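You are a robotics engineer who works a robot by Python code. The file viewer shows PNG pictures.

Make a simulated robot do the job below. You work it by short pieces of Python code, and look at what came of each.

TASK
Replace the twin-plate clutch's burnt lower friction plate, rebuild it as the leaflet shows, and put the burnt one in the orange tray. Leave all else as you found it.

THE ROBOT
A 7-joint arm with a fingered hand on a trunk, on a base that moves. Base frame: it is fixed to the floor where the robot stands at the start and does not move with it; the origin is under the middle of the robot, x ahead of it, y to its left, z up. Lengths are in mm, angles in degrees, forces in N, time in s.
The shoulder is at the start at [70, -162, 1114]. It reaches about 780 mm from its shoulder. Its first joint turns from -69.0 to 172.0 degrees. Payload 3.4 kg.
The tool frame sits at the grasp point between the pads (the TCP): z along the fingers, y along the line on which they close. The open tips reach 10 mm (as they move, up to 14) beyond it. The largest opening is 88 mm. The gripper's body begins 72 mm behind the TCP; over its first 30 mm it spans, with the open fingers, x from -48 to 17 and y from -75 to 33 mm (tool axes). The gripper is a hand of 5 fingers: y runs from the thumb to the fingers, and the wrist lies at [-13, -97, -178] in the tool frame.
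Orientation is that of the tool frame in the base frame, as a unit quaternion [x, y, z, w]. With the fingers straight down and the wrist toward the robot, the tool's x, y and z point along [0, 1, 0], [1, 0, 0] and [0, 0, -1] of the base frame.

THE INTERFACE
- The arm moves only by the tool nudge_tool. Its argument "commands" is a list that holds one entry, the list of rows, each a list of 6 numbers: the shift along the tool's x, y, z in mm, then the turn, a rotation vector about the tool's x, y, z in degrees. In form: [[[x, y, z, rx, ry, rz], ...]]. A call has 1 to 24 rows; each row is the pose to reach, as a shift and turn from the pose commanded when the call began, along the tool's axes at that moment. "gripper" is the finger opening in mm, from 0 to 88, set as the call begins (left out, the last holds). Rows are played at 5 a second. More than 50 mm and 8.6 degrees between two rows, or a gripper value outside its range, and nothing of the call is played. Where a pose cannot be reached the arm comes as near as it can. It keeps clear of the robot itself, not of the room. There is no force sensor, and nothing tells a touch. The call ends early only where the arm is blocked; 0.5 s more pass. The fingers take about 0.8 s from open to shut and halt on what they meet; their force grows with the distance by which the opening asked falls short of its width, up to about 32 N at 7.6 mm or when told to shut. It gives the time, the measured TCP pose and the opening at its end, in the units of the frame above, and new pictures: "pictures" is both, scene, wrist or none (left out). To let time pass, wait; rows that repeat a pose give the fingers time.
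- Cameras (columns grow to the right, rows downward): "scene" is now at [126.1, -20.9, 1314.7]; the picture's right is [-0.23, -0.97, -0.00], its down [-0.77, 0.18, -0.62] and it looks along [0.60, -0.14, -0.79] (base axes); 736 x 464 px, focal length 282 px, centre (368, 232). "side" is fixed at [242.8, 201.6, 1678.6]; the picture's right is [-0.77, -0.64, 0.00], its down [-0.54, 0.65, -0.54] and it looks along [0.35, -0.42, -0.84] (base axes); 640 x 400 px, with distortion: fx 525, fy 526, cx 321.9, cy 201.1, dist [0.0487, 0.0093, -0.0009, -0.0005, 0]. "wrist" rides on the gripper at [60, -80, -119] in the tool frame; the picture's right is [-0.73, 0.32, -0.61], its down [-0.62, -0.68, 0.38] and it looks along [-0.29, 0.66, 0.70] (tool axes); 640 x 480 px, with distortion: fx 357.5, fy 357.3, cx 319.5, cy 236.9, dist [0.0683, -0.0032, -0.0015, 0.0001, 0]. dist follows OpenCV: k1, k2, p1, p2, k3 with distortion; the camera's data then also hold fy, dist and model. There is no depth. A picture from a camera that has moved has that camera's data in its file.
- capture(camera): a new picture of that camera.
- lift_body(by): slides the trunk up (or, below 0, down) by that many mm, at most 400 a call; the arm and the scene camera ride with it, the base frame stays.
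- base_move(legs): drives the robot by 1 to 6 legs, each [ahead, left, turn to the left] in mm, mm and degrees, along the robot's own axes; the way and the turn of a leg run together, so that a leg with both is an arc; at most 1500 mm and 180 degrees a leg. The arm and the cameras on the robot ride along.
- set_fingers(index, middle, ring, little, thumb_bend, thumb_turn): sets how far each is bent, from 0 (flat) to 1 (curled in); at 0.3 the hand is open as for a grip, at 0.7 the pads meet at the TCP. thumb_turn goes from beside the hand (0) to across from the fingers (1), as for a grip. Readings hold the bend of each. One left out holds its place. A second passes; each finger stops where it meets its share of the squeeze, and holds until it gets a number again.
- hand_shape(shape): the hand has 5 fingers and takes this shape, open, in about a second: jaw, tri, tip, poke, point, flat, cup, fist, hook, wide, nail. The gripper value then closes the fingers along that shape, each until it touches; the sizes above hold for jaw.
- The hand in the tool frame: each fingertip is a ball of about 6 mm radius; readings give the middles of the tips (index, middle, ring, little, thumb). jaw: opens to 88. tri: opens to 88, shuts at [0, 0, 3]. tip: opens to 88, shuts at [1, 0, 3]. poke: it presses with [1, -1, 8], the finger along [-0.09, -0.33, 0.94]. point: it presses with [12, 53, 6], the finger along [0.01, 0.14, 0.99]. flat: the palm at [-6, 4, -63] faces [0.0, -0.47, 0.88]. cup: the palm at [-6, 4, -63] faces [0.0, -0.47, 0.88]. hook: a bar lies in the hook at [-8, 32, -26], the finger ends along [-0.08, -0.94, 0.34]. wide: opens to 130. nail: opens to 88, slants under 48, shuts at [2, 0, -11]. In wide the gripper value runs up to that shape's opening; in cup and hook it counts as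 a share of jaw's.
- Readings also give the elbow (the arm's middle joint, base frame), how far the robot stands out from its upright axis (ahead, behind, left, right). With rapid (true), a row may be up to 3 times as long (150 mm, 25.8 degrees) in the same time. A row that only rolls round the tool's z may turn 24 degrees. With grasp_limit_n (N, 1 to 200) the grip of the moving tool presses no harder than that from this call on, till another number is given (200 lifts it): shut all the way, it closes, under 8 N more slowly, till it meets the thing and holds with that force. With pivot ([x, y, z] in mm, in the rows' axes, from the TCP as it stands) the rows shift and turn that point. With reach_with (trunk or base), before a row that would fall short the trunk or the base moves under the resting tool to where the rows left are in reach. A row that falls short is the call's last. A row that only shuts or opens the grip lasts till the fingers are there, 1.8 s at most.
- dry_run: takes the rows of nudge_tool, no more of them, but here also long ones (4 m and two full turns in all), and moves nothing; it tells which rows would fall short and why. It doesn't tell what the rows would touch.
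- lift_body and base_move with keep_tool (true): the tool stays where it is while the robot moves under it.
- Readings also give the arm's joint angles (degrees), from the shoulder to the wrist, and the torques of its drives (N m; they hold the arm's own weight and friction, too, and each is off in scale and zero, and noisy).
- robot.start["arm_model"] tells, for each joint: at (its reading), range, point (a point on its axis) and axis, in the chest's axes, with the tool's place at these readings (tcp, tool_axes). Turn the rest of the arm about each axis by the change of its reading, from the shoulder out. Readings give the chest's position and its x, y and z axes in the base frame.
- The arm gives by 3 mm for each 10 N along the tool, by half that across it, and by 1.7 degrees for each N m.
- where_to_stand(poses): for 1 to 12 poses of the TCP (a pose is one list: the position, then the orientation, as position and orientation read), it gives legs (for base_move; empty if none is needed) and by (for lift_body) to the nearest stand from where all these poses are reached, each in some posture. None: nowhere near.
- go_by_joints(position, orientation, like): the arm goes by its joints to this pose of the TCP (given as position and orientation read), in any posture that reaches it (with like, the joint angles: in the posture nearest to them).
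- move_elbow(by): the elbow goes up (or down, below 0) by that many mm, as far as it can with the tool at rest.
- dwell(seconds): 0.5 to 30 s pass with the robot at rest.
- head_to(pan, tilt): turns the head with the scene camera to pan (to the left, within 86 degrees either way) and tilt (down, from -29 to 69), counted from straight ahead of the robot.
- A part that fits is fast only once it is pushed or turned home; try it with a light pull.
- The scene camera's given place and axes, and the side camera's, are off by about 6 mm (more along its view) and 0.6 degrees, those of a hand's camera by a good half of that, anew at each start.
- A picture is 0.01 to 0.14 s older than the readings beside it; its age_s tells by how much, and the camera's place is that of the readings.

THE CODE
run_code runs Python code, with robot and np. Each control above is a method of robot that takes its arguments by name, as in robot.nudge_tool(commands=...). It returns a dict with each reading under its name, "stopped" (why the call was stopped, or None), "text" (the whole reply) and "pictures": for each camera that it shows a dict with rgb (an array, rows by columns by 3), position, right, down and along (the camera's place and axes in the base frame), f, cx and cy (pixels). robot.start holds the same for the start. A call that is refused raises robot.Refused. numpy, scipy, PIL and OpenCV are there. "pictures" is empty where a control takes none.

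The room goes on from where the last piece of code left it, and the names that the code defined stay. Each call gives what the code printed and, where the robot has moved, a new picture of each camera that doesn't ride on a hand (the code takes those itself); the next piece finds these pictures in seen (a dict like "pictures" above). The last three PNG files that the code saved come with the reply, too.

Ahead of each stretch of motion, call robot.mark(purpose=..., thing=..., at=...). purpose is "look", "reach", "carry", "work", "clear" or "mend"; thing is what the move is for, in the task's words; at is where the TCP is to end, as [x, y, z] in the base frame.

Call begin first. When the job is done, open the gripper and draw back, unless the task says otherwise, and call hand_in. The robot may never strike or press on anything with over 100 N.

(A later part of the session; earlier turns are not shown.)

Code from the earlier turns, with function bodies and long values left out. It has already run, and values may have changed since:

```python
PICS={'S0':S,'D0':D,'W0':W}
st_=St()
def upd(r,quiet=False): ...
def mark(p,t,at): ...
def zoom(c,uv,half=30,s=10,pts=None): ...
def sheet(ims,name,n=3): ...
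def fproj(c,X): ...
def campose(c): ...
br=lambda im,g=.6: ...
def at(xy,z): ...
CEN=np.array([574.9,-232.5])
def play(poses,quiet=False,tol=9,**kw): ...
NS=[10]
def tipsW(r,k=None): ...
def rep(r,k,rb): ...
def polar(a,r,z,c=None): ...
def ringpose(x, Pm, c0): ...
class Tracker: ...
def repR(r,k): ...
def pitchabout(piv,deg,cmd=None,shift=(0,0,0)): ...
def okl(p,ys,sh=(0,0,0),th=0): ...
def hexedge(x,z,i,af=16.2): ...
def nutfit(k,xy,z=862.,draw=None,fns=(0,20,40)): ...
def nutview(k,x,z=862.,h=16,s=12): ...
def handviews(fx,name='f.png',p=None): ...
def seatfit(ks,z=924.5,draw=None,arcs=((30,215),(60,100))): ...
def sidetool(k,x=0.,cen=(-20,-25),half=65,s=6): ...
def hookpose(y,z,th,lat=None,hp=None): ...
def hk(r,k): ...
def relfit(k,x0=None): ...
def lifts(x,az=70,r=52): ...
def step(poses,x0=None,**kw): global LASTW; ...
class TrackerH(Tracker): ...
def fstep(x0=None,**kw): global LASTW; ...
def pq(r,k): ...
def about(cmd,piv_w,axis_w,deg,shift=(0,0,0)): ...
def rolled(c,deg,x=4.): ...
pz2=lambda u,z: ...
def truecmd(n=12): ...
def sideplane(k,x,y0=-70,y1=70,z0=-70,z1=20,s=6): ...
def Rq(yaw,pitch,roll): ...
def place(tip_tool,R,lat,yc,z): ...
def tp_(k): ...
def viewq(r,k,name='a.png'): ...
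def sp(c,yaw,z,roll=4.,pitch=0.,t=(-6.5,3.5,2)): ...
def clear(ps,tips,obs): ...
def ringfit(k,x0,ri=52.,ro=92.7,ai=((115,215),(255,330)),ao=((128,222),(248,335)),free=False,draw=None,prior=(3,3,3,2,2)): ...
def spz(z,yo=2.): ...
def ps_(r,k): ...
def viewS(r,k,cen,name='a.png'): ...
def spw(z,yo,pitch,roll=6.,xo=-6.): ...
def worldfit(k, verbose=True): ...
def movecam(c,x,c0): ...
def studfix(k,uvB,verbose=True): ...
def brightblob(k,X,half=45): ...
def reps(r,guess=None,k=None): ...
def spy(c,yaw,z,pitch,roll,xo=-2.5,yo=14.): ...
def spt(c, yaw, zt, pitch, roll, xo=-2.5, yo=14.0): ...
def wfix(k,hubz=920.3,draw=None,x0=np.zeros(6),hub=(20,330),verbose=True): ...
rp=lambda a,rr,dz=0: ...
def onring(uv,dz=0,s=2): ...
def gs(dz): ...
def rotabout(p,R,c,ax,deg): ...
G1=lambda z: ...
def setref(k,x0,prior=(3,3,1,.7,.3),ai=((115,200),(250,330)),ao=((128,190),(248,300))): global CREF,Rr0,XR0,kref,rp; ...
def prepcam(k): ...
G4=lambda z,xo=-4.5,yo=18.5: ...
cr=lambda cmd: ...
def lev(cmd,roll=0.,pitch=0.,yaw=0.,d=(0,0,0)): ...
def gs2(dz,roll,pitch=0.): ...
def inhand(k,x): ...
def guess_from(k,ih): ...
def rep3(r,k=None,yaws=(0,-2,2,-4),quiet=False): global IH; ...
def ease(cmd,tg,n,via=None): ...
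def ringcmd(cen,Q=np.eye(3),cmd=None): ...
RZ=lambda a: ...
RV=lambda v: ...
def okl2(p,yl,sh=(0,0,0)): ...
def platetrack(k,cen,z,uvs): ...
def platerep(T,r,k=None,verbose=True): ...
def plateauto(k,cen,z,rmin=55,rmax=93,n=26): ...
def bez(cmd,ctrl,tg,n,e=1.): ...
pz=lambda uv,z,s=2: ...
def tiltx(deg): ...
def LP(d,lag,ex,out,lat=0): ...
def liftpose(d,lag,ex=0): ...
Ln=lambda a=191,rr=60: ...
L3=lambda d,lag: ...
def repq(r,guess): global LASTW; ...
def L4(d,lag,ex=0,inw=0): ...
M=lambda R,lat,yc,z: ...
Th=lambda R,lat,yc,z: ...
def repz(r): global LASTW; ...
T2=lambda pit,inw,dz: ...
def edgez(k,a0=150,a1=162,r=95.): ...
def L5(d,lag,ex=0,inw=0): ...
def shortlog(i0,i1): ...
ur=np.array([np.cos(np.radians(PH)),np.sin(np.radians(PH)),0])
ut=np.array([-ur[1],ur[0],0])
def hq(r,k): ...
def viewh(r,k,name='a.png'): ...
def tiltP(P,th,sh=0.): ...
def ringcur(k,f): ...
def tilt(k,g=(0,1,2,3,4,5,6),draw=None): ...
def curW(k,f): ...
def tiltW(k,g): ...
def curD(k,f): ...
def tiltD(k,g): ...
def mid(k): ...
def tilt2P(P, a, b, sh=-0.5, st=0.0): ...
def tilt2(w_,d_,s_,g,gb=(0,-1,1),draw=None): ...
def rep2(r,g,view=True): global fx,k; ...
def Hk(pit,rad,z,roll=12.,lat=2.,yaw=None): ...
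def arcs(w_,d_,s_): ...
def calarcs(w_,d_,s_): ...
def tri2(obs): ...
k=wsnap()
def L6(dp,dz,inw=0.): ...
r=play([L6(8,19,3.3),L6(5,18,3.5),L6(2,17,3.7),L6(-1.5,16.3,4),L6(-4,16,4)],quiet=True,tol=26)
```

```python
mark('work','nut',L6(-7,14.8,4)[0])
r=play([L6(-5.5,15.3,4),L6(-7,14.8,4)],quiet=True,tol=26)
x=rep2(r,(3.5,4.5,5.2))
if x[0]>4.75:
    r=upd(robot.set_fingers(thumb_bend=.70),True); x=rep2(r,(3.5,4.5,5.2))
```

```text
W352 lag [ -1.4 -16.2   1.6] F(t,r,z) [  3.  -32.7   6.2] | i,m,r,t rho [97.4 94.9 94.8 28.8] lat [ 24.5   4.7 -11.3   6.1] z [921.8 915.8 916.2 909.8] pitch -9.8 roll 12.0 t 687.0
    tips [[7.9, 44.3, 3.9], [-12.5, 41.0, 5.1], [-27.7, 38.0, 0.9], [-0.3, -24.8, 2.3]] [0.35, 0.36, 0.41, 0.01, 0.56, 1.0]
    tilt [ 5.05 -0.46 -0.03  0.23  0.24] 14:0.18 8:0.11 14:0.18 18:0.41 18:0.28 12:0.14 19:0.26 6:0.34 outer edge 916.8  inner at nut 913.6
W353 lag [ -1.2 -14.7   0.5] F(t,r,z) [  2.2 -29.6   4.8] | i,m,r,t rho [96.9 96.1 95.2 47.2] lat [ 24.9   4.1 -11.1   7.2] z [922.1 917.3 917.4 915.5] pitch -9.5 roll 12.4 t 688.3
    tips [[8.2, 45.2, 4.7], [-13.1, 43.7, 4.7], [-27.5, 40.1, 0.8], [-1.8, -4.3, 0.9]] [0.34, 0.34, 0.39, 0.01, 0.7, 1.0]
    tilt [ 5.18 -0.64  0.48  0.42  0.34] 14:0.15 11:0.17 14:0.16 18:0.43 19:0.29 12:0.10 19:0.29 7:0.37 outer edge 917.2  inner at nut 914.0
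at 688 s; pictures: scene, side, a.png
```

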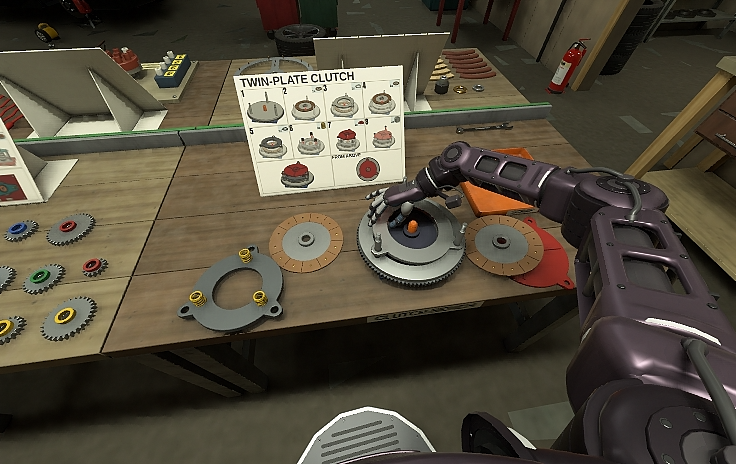

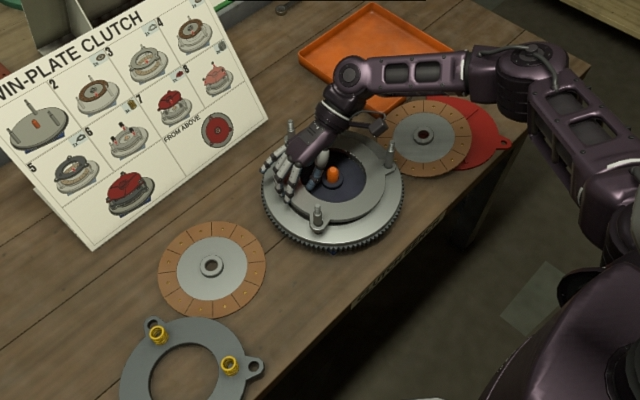

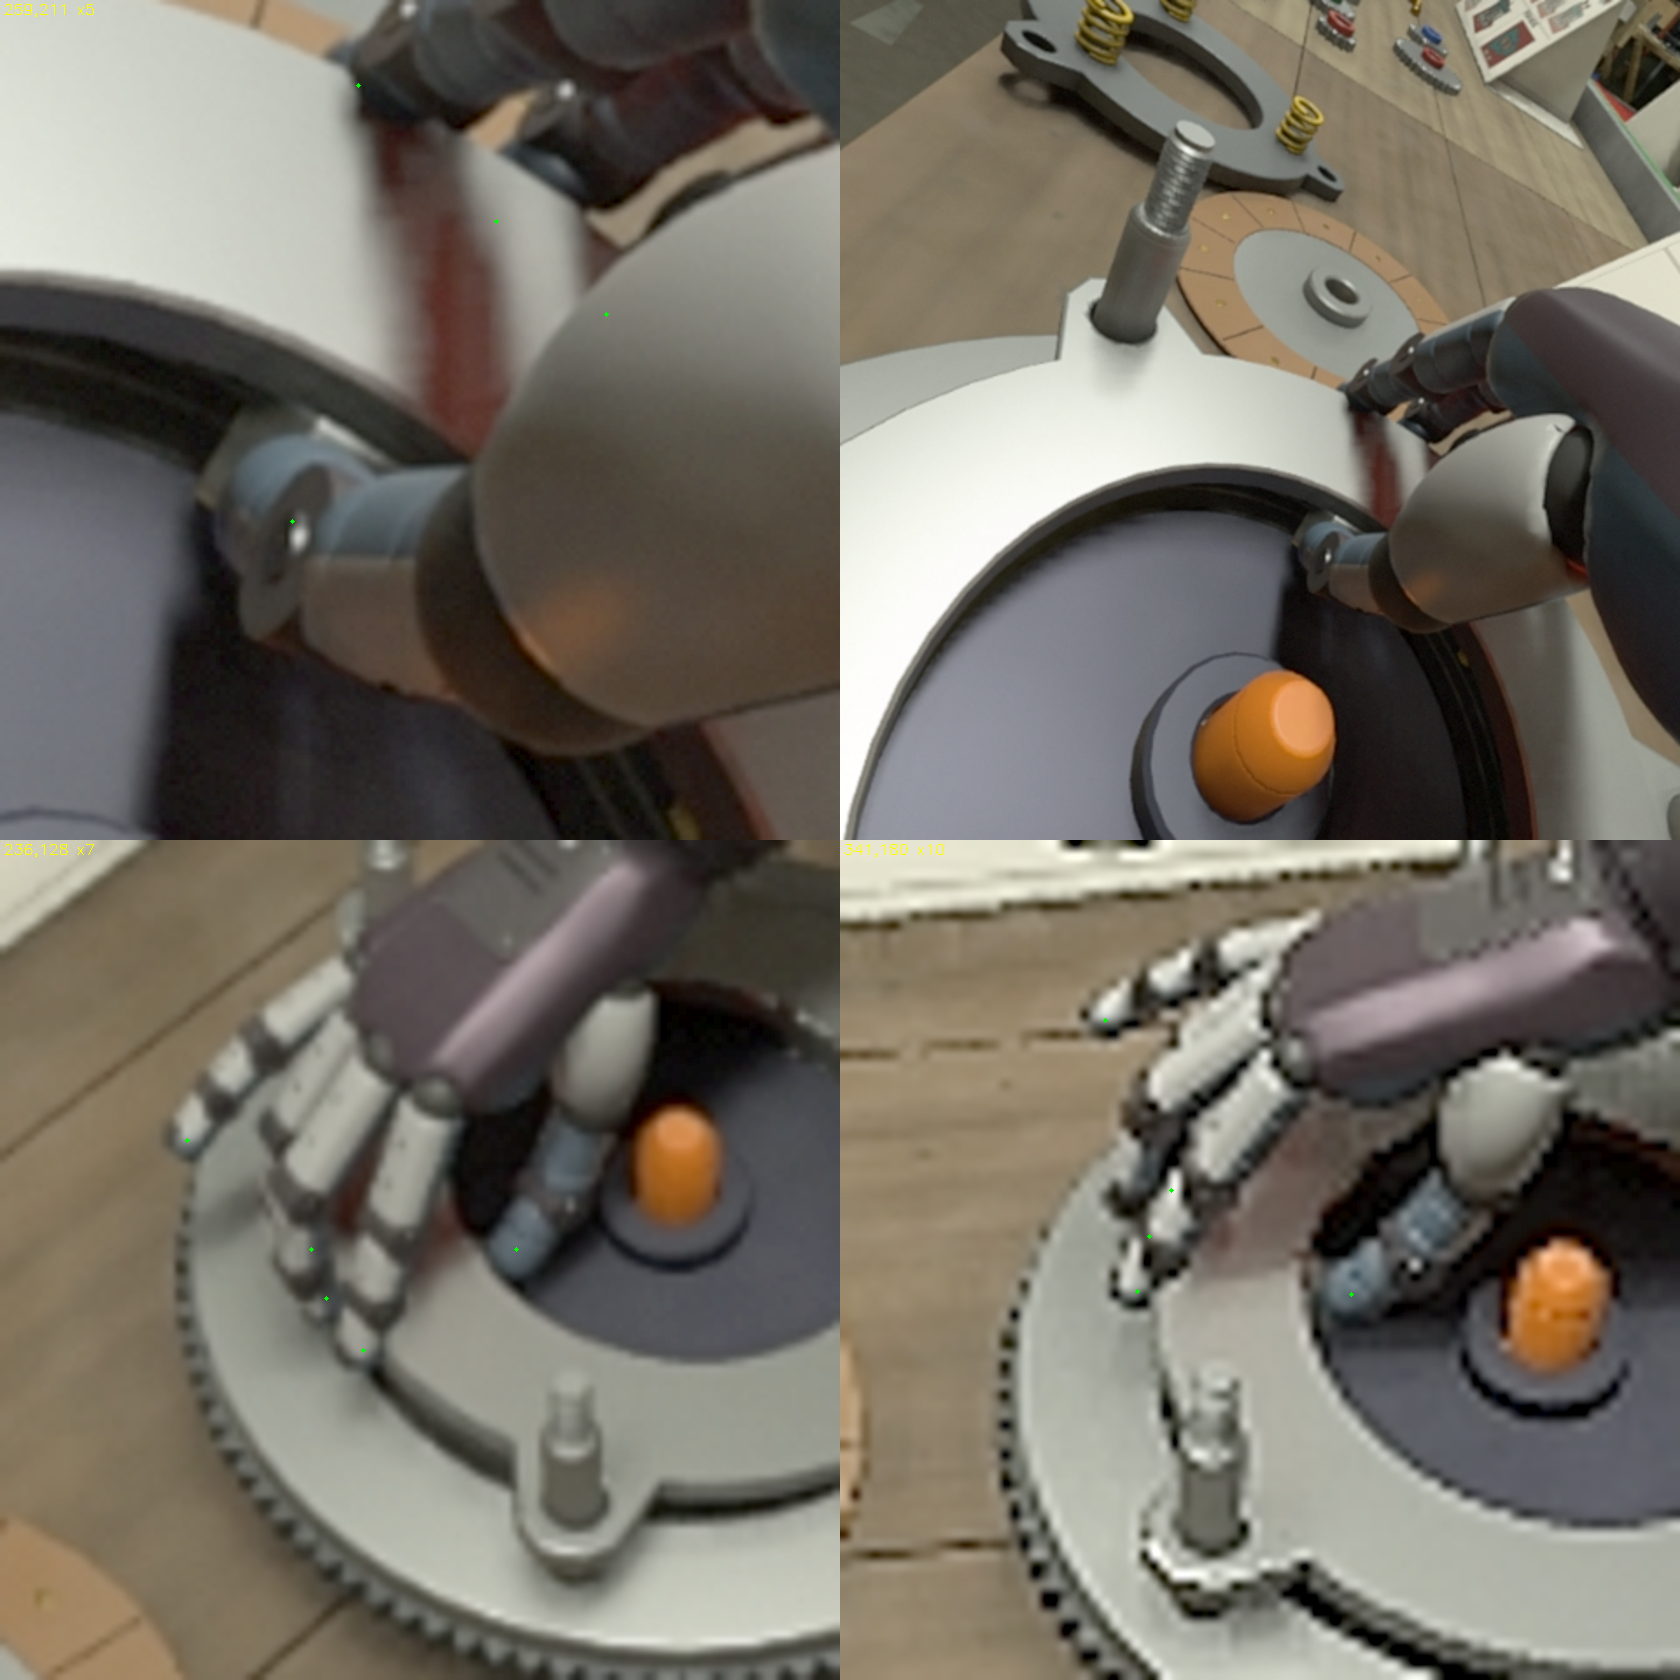

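```python
c=PICS[k]
hexv=lambda cx,cy,a0,z:np.array([[cx+9.8*np.cos(np.radians(a0+60*i)),cy+9.8*np.sin(np.radians(a0+60*i)),z] for i in range(6)])
ims=[]
for rr in (56,60):
    P_=polar(69.5,rr,0); H_=np.vstack([hexv(P_[0],P_[1],39,912.3),hexv(P_[0],P_[1],39,900.3)])
    ims.append(br(zoom(c,fproj(c,polar(69,56,908)[None])[0],36,12,pts=fproj(c,H_)),.45))
sheet(ims,'a.png',2)
```

```text
at 688 s; pictures: a.png
```

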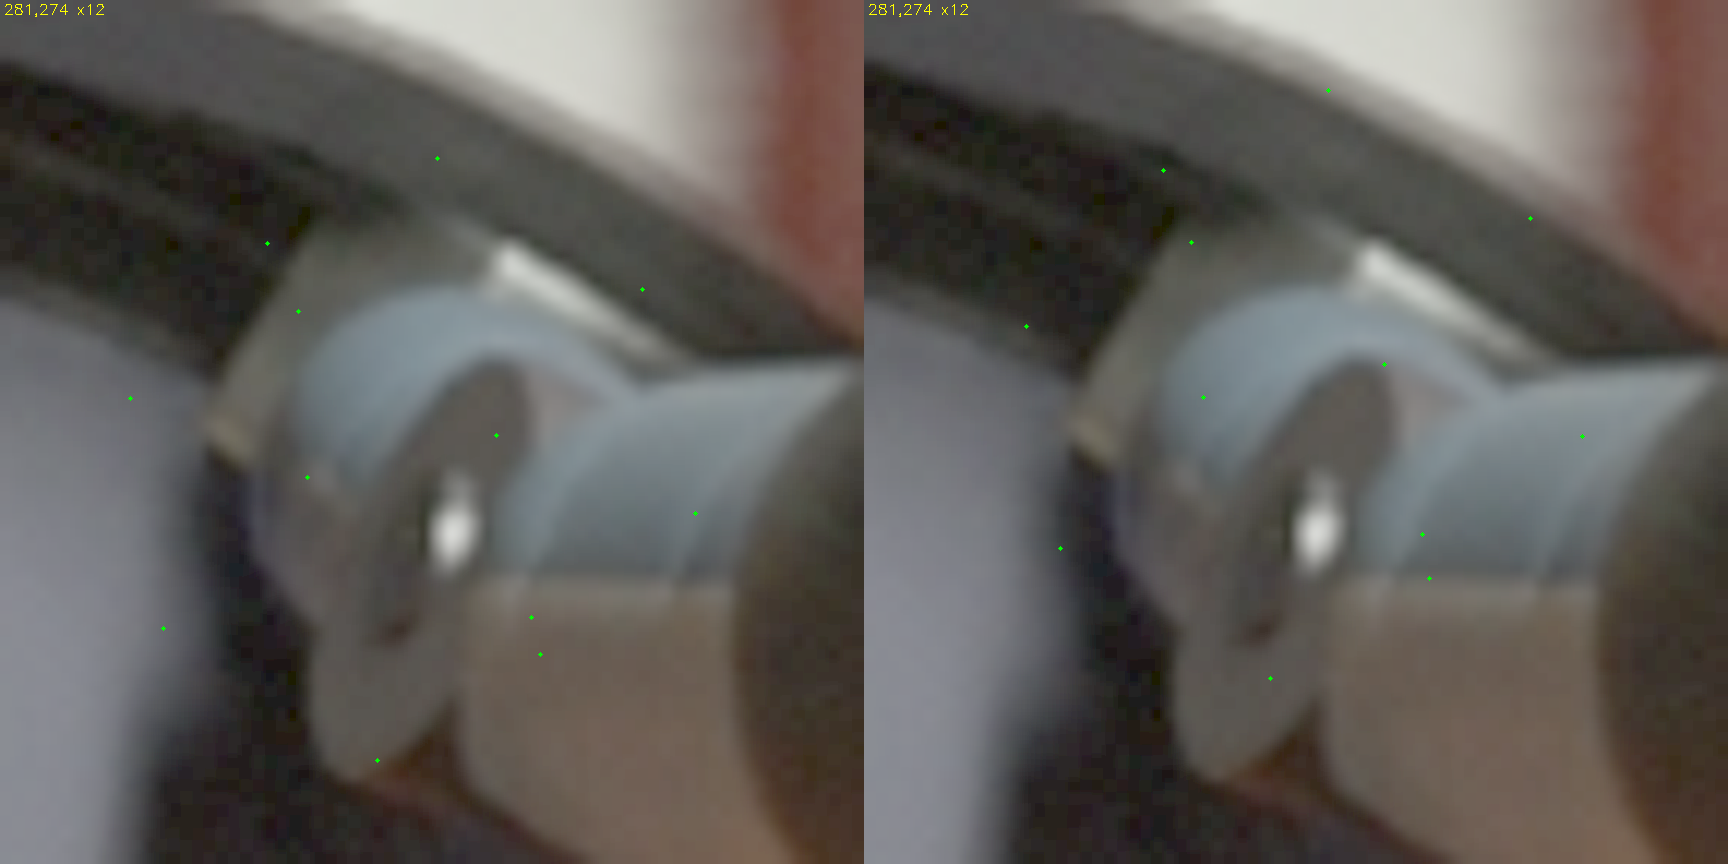

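```python
mark('clear','nut',st_.cmd[0])
r=upd(robot.set_fingers(thumb_bend=.585),True); x=rep2(r,(3.5,4.5,5.2))
c=PICS[k]; ims=[]
for rr in (56,60):
    P_=polar(69.5,rr,0); H_=np.vstack([hexv(P_[0],P_[1],39,912.3),hexv(P_[0],P_[1],39,900.3)])
    ims.append(br(zoom(c,fproj(c,polar(69,56,908)[None])[0],36,12,pts=fproj(c,H_)),.45))
sheet(ims,'b.png',2)
```

```text
W354 lag [-2.4 -8.9  0.6] F(t,r,z) [ -3.1 -17.    1.7] | i,m,r,t rho [96.9 97.4 96.5 28.4] lat [ 26.2   3.7 -11.6  15.6] z [924.6 918.9 919.5 913.8] pitch -9.5 roll 12.3 t 689.7
    tips [[8.0, 51.0, 3.0], [-15.5, 50.7, 3.7], [-29.8, 47.2, -0.7], [7.8, -20.2, 1.9]] [0.29, 0.29, 0.33, 0.01, 0.57, 0.95]
    tilt [ 5.17 -0.64  0.2   0.46  0.55] 14:0.10 8:0.17 14:0.17 18:0.41 18:0.27 12:0.14 18:0.19 7:0.38 outer edge 917.2  inner at nut 914.0
at 690 s; pictures: scene, side, a.png, b.png
```

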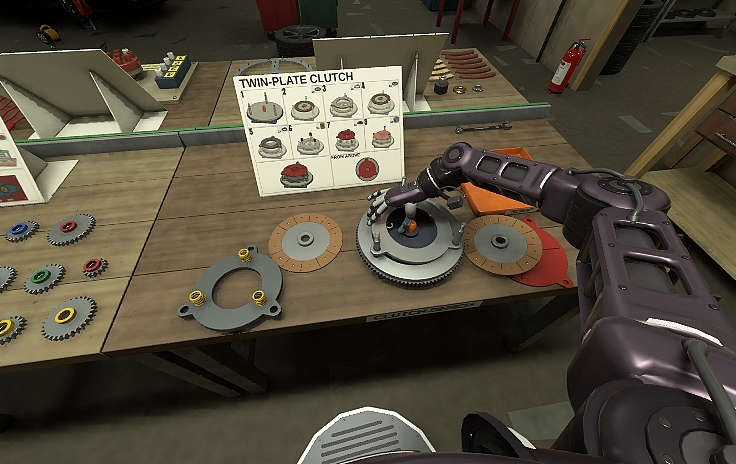

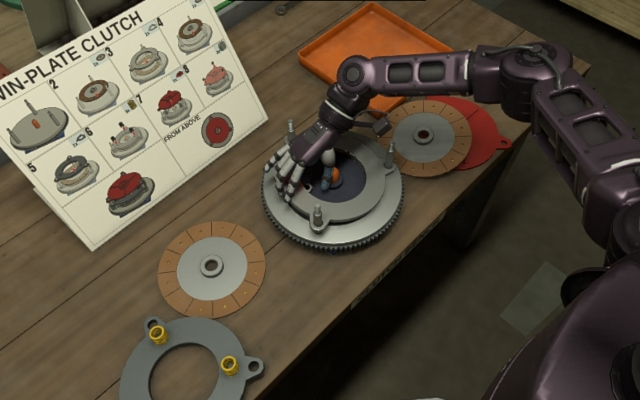

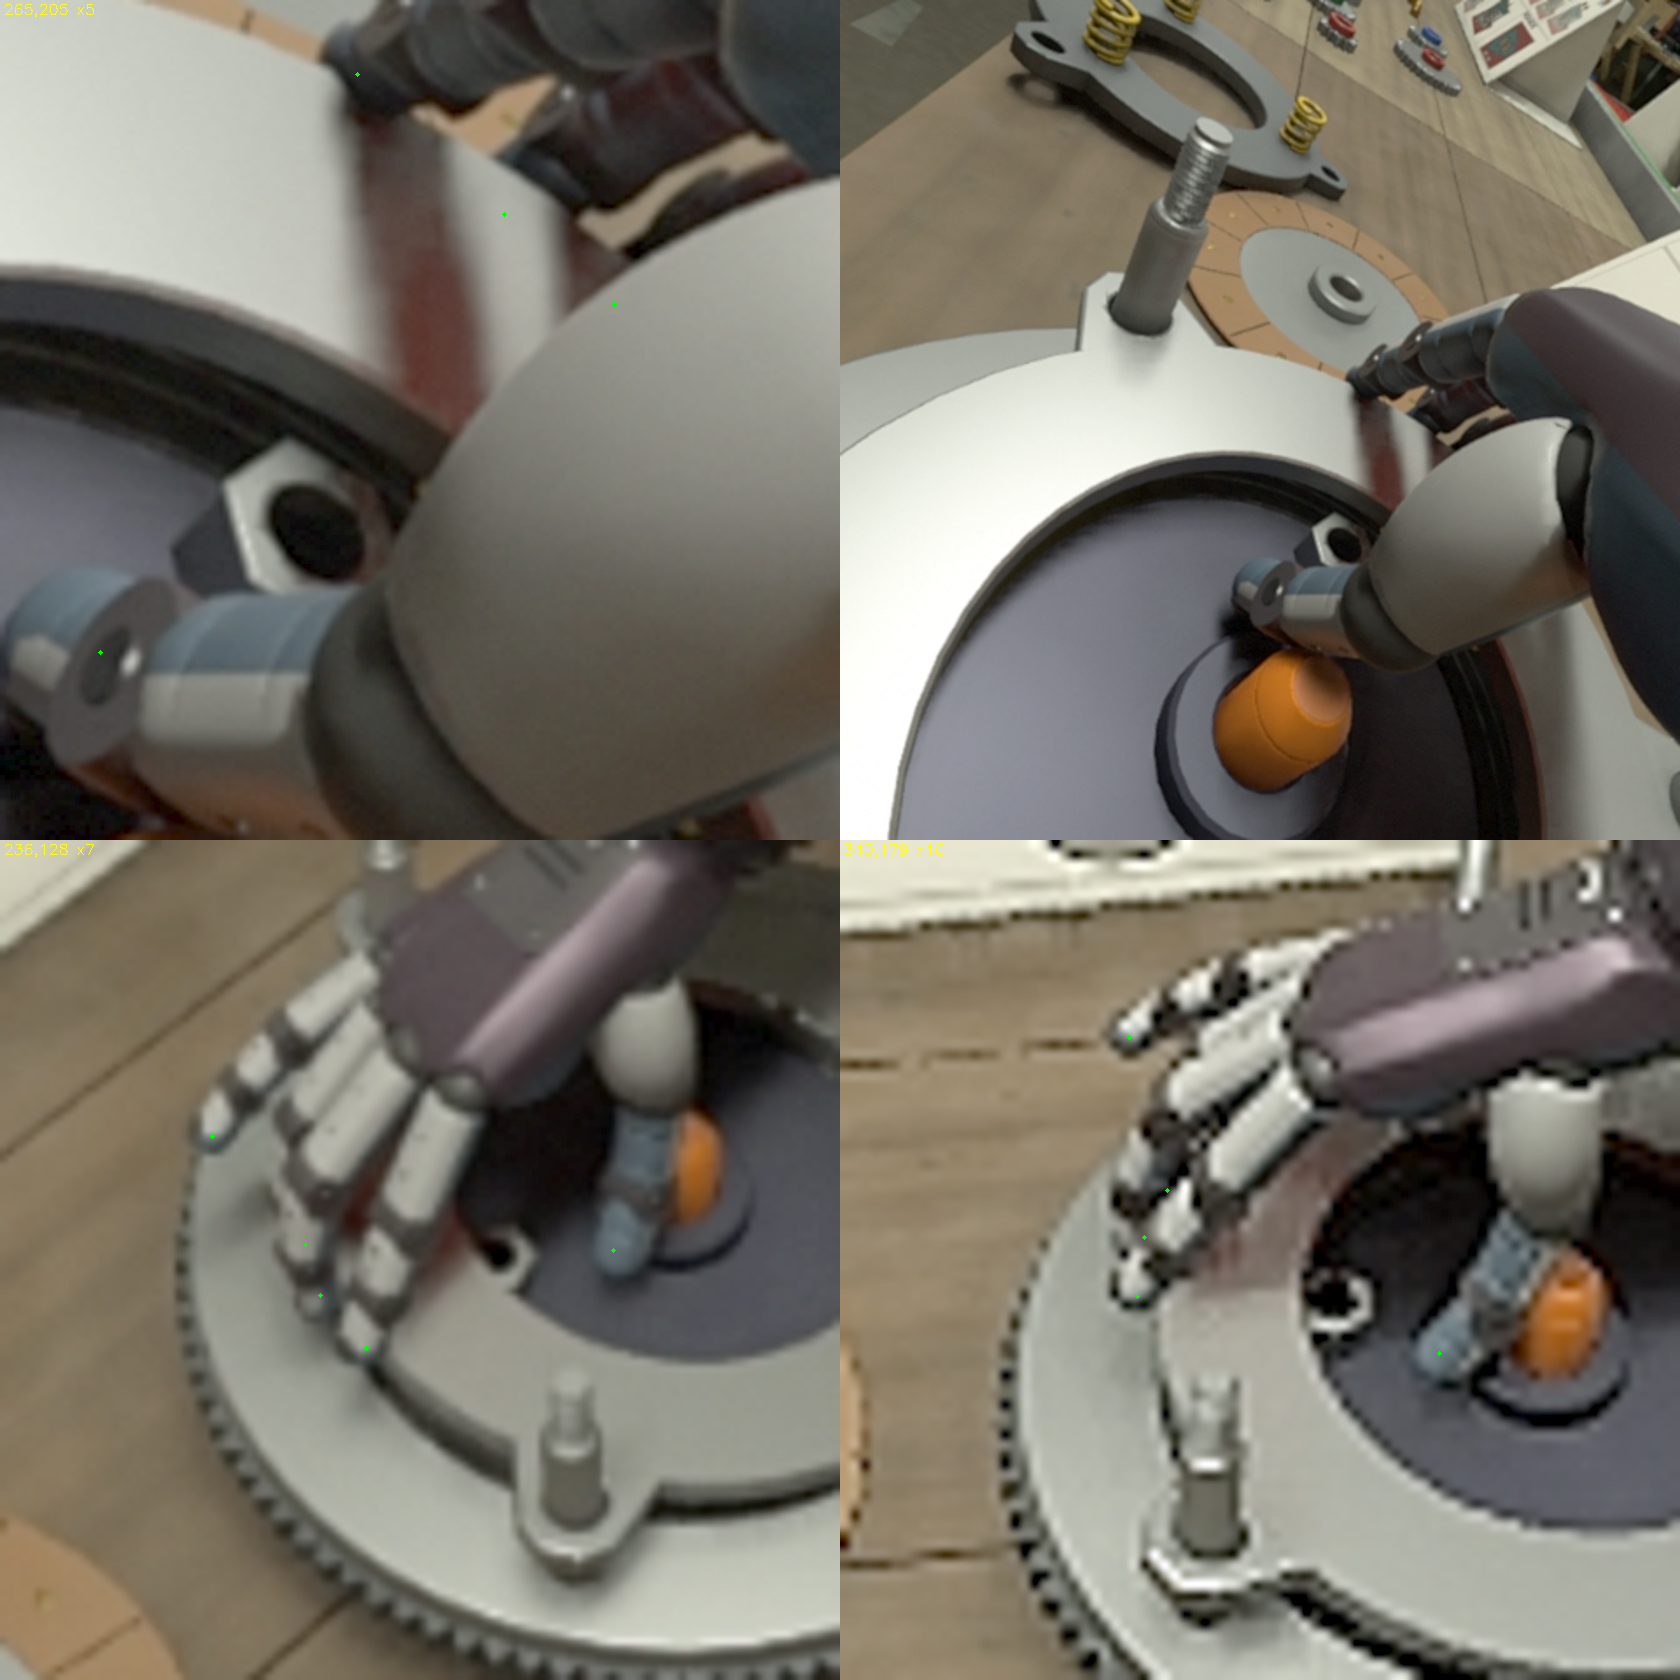

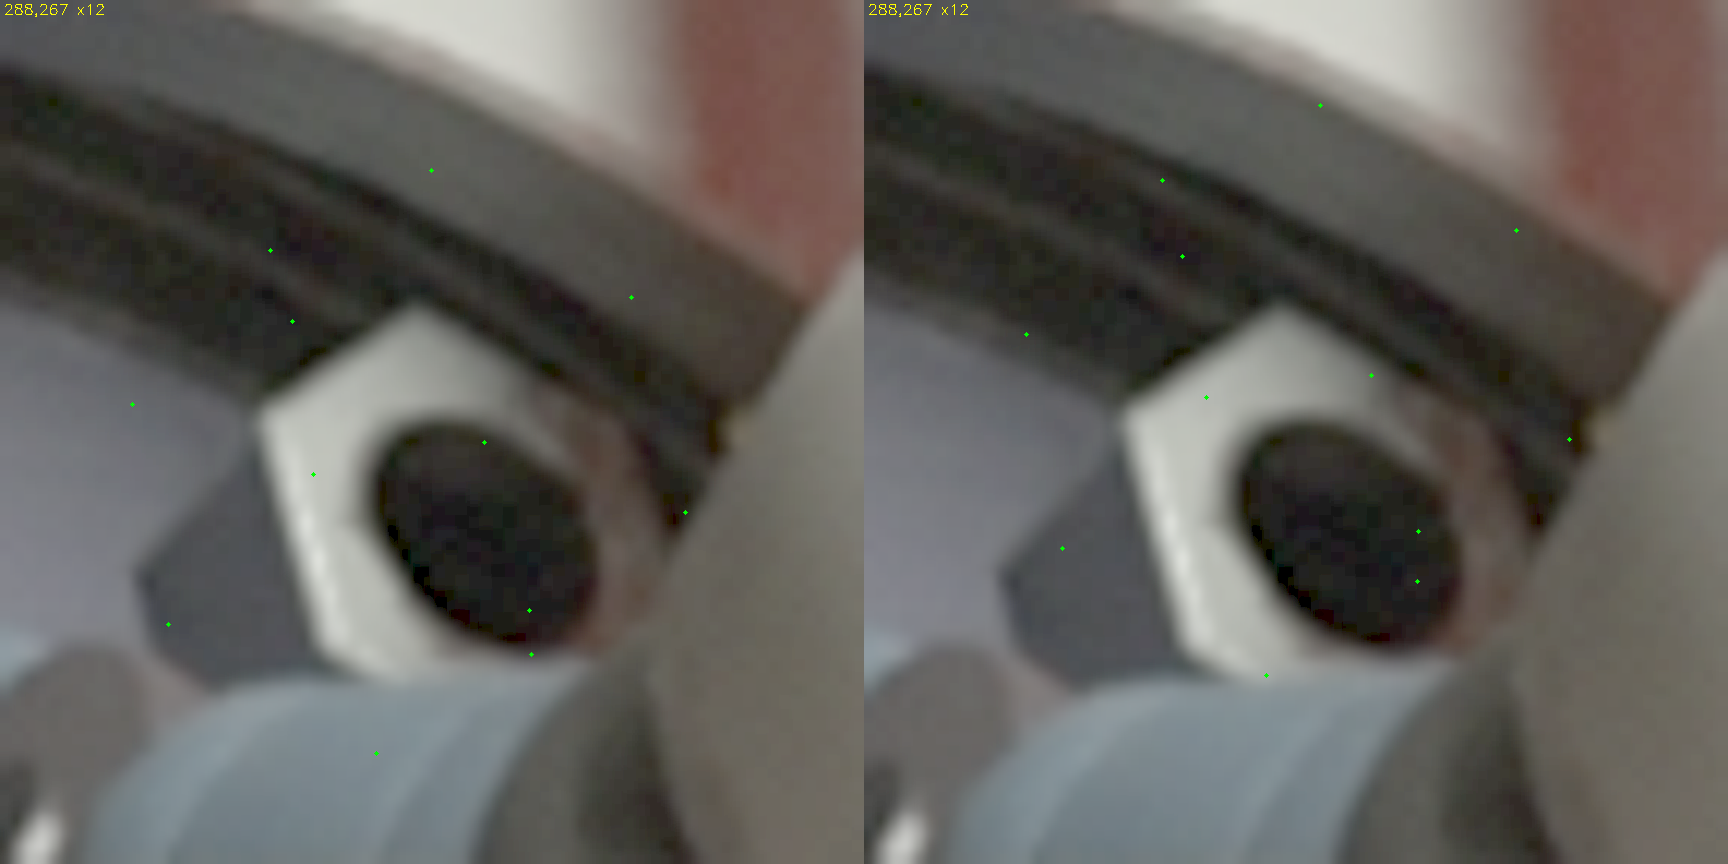

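```python
xn,q=nutfit(k,polar(68,49.5,0)[:2],912.3,fns=(38,44)); print(xn,q,(at(xn,0)-at(CEN,0))@np.c_[ur,ut])
ims=[]
for kk,dd in (('W352','D%d'%(NS[0]-2)),('W353','D%d'%(NS[0]-1)),('W354','D%d'%NS[0])):
    c=PICS[kk]; ims.append(br(zoom(c,fproj(c,polar(69,52,908)[None])[0],42,7),.45))
for i in (2,1,0):
    c=PICS['D%d'%(NS[0]-i)]; ims.append(br(zoom(c,fproj(c,polar(69,52,908)[None])[0],21,14),.5))
for i in (2,1,0):
    c=PICS['S%d'%(NS[0]-i)]; ims.append(br(zoom(c,fproj(c,polar(69,52,908)[None])[0],14,21),.5))
sheet(ims,'a.png',3)
```

```text
[ 594.1 -187.    45.1] 2.56 [49.19  4.41]
at 690 s; pictures: a.png
```

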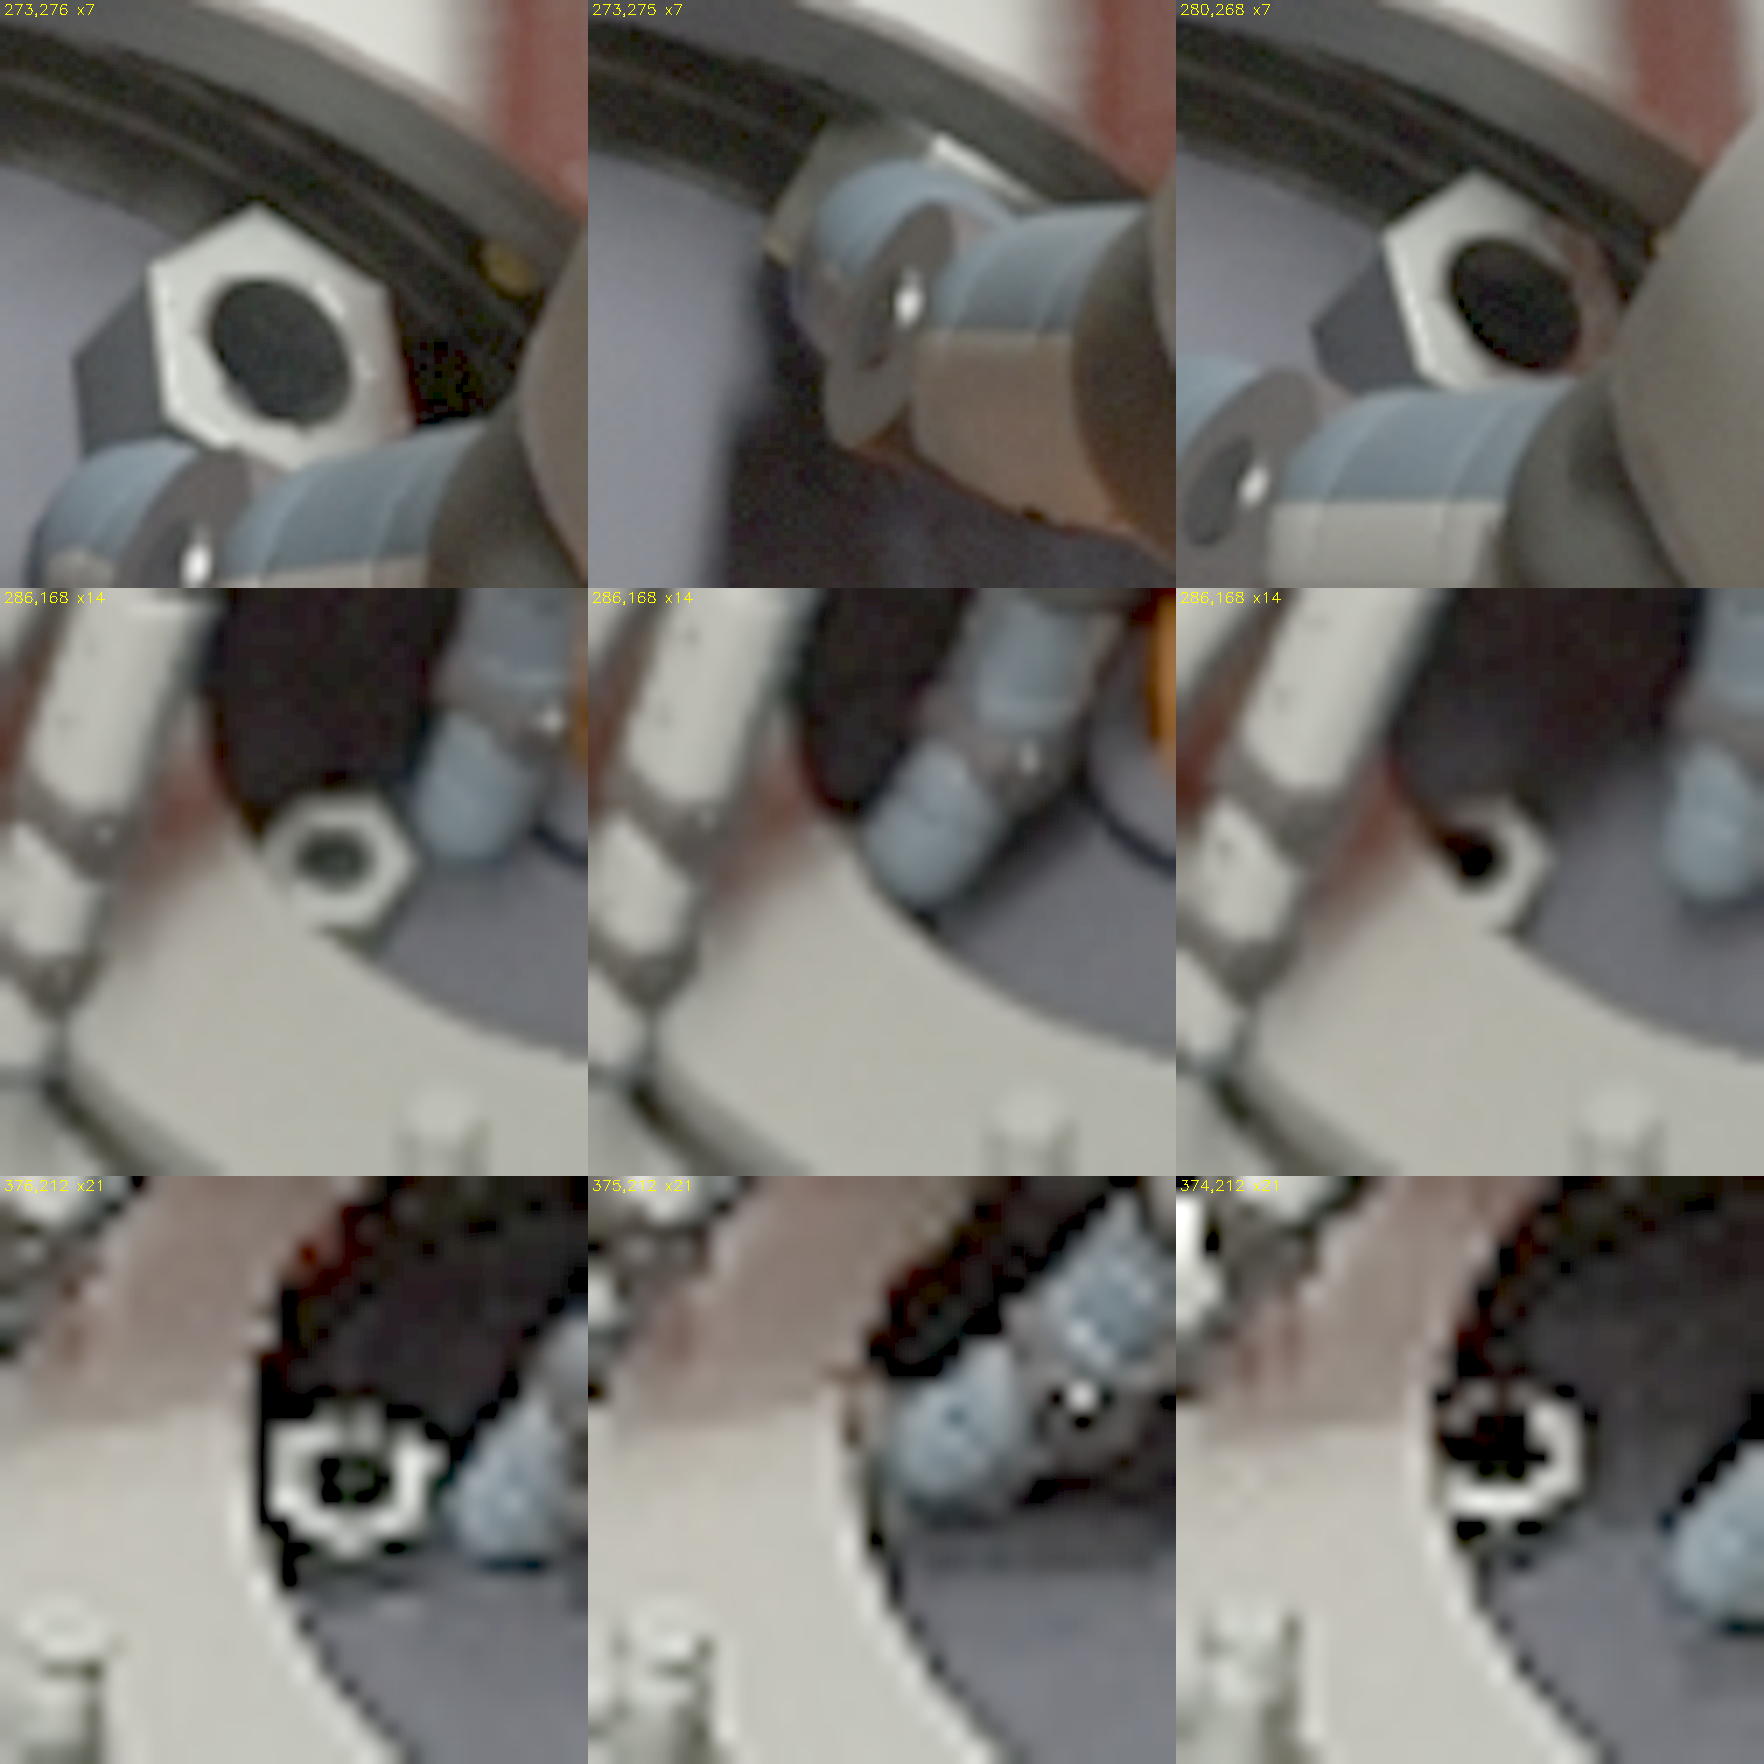

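```python
def wpx(u,v): return ((u-840)/1.75+40,v/1.75)
def dpx(u,v): return (236+u/7,128+(v-840)/7)
for kk,dd,obs in (('W351','D%d'%(NS[0]-3),[((1283,625),(600,1172)),((1400,648),(612,1100)),((1490,545),(607,1035))]),('W353','D%d'%(NS[0]-1),[((1325,557),(552,1195)),((1410,585),(590,1115)),((1490,520),(605,1050))]),('W354','D%d'%NS[0],[((1275,598),(632,1205)),((1385,618),(642,1110)),((1490,525),(640,1040))])):
    p,R=campose(PICS[kk]); print(kk,'tip',PICS[kk]['tips'][4])
    for a,b in obs:
        X,e=tri2([(kk,wpx(*a)),(dd,dpx(*b))]); print('   ',np.round((X-at(CEN,0))@np.c_[ur,ut,[0,0,1]],1),e,'tool',np.round(R.T@(X-p),1))
```

```text
W351 tip [ -0.3 -24.8   2.3]
    [ 19.    8.9 926.9] [0.8 0.  2.6 2.7] tool [  6.8 -31.4 -11. ]
    [ 16.1  -6.6 948.4] [-0.3 -0.  -0.9 -1.5] tool [ -3.1 -33.9 -35.7]
    [ 18.3  -1.5 978.6] [-0.1 -0.  -0.2 -0.4] tool [  7.9 -27.4 -63.7]
W353 tip [-1.8 -4.3  0.9]
    [ 34.3   8.7 928.4] [0.5 0.  1.3 1.6] tool [  4.7 -14.  -12.7]
    [ 23.1  -3.3 949.5] [-0.3 -0.  -0.8 -1.3] tool [ -0.3 -23.2 -37.3]
    [ 19.4  -1.4 975.6] [-0.2 -0.  -0.5 -1.2] tool [  7.7 -22.3 -62.4]
W354 tip [  7.8 -20.2   1.9]
    [ 15.7  14.2 923.3] [0.3 0.  0.9 0.9] tool [  9.9 -26.7  -8.6]
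    [  9.8  -0.9 946.6] [-0.2 -0.  -0.6 -0.9] tool [  1.5 -30.7 -35.3]
    [ 10.8   0.4 976.7] [-0.1 -0.  -0.4 -0.9] tool [  8.9 -24.6 -63.9]
at 690 s; pictures: none, as the robot has not moved
```

```python
mark('mend','intermediate ring',st_.cmd[0])
r=upd(robot.set_fingers(middle=.62,ring=.62),True); x=rep2(r,(3.5,4.5,5.2))
```

```text
W355 lag [-1.  -9.9 -0.5] F(t,r,z) [ -0.6 -18.1   0.4] | i,m,r,t rho [96.5 97.1 95.6 25.8] lat [25.6  8.  -9.6  7.3] z [926.4 923.1 921.9 913.5] pitch -9.7 roll 12.2 t 690.6
    tips [[9.3, 49.9, 2.5], [-9.0, 50.5, 2.1], [-25.8, 46.2, -1.1], [0.8, -21.5, 1.6]] [0.3, 0.3, 0.34, 0.01, 0.6, 0.99]
    tilt [ 5.18 -0.65  0.36  0.3   0.58] 14:0.09 7:0.14 14:0.12 18:0.41 19:0.29 12:0.13 20:0.21 7:0.39 outer edge 917.2  inner at nut 914.0
at 691 s; pictures: scene, side, a.png
```

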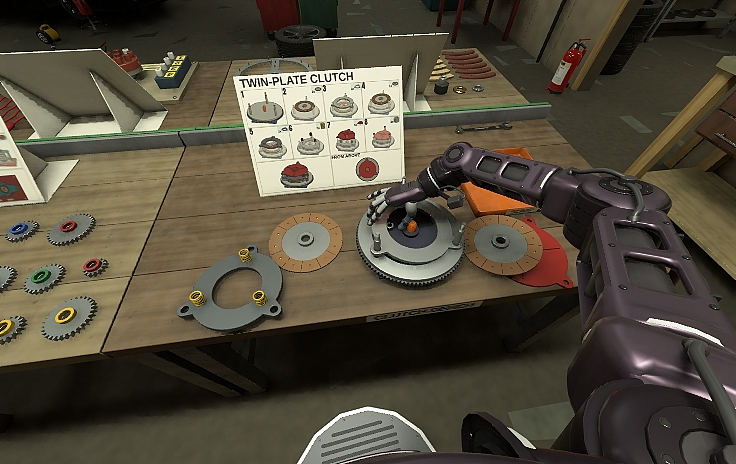

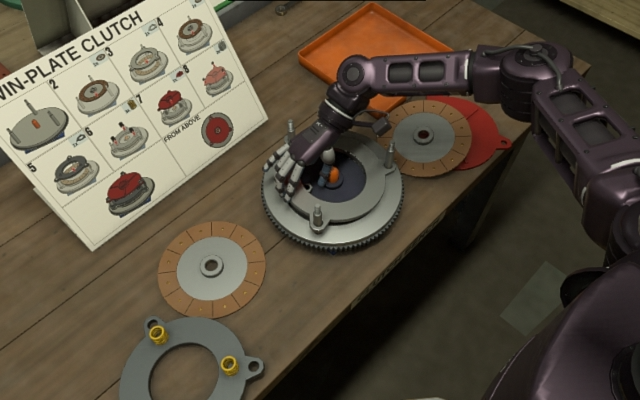

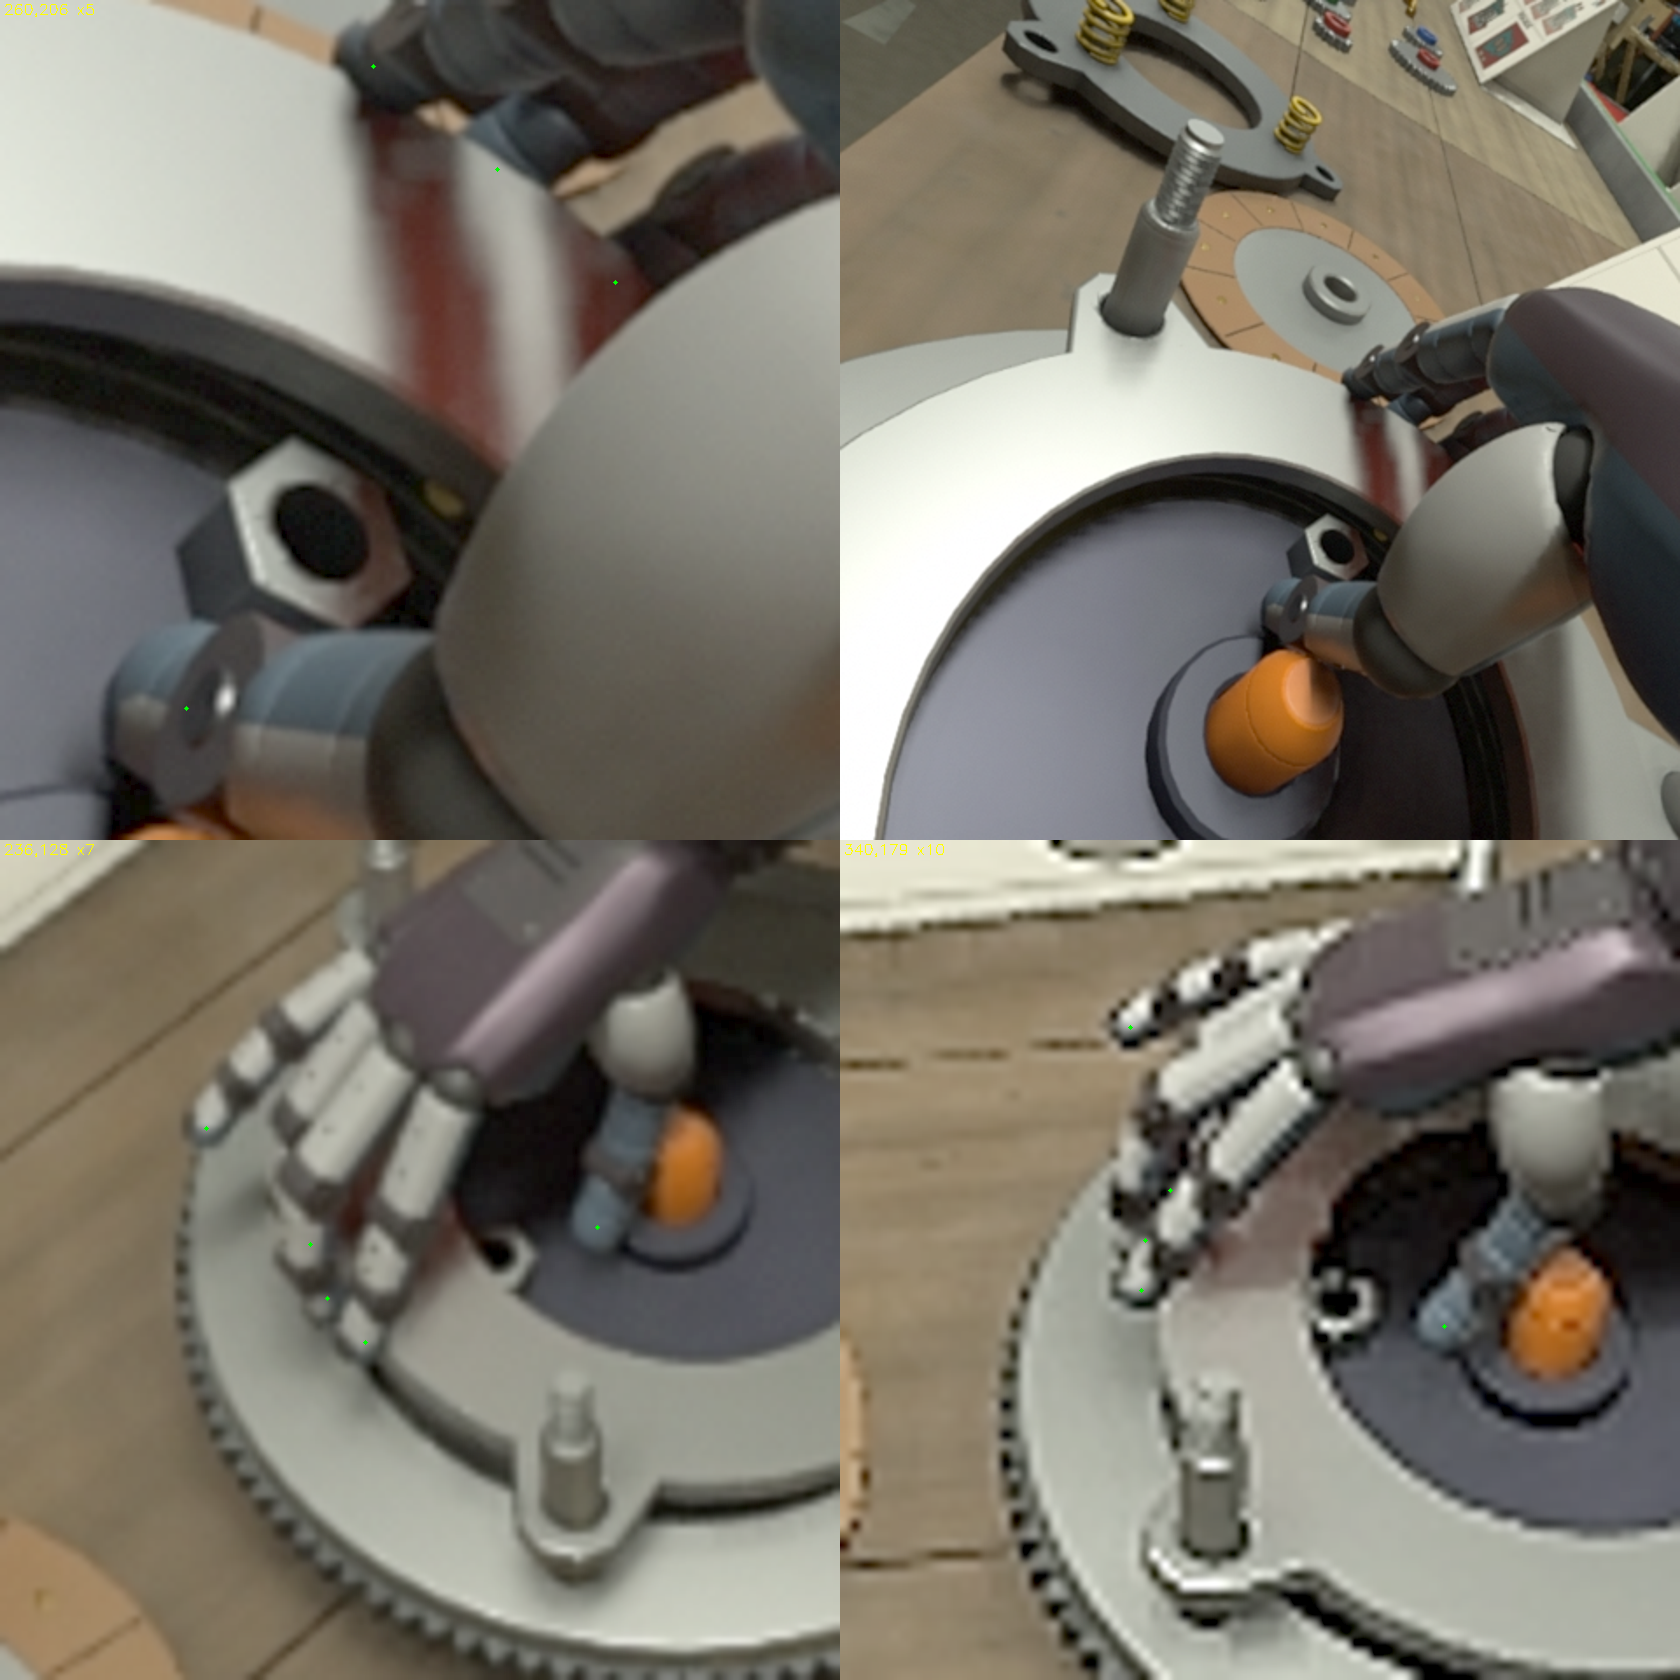

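```python
r=upd(robot.dwell(seconds=.6),True); x=rep2(r,(3.5,4.5,5.2))
```

```text
W356 lag [-1.  -9.8 -0.6] F(t,r,z) [ -0.4 -18.5   0.7] | i,m,r,t rho [96.4 97.7 95.5 25.7] lat [25.5  9.4 -9.5  7.2] z [926.5 923.4 921.9 913.6] pitch -9.7 roll 12.2 t 691.2
    tips [[9.3, 49.9, 2.5], [-7.7, 51.3, 2.3], [-25.8, 46.2, -1.1], [0.8, -21.5, 1.6]] [0.3, 0.3, 0.34, 0.01, 0.6, 0.99]
    tilt [ 5.21 -0.65  0.33  0.27  0.58] 14:0.10 7:0.16 14:0.10 18:0.39 18:0.31 12:0.12 19:0.20 7:0.39 outer edge 917.4  inner at nut 914.1
at 691 s; pictures: scene, side, a.png
```

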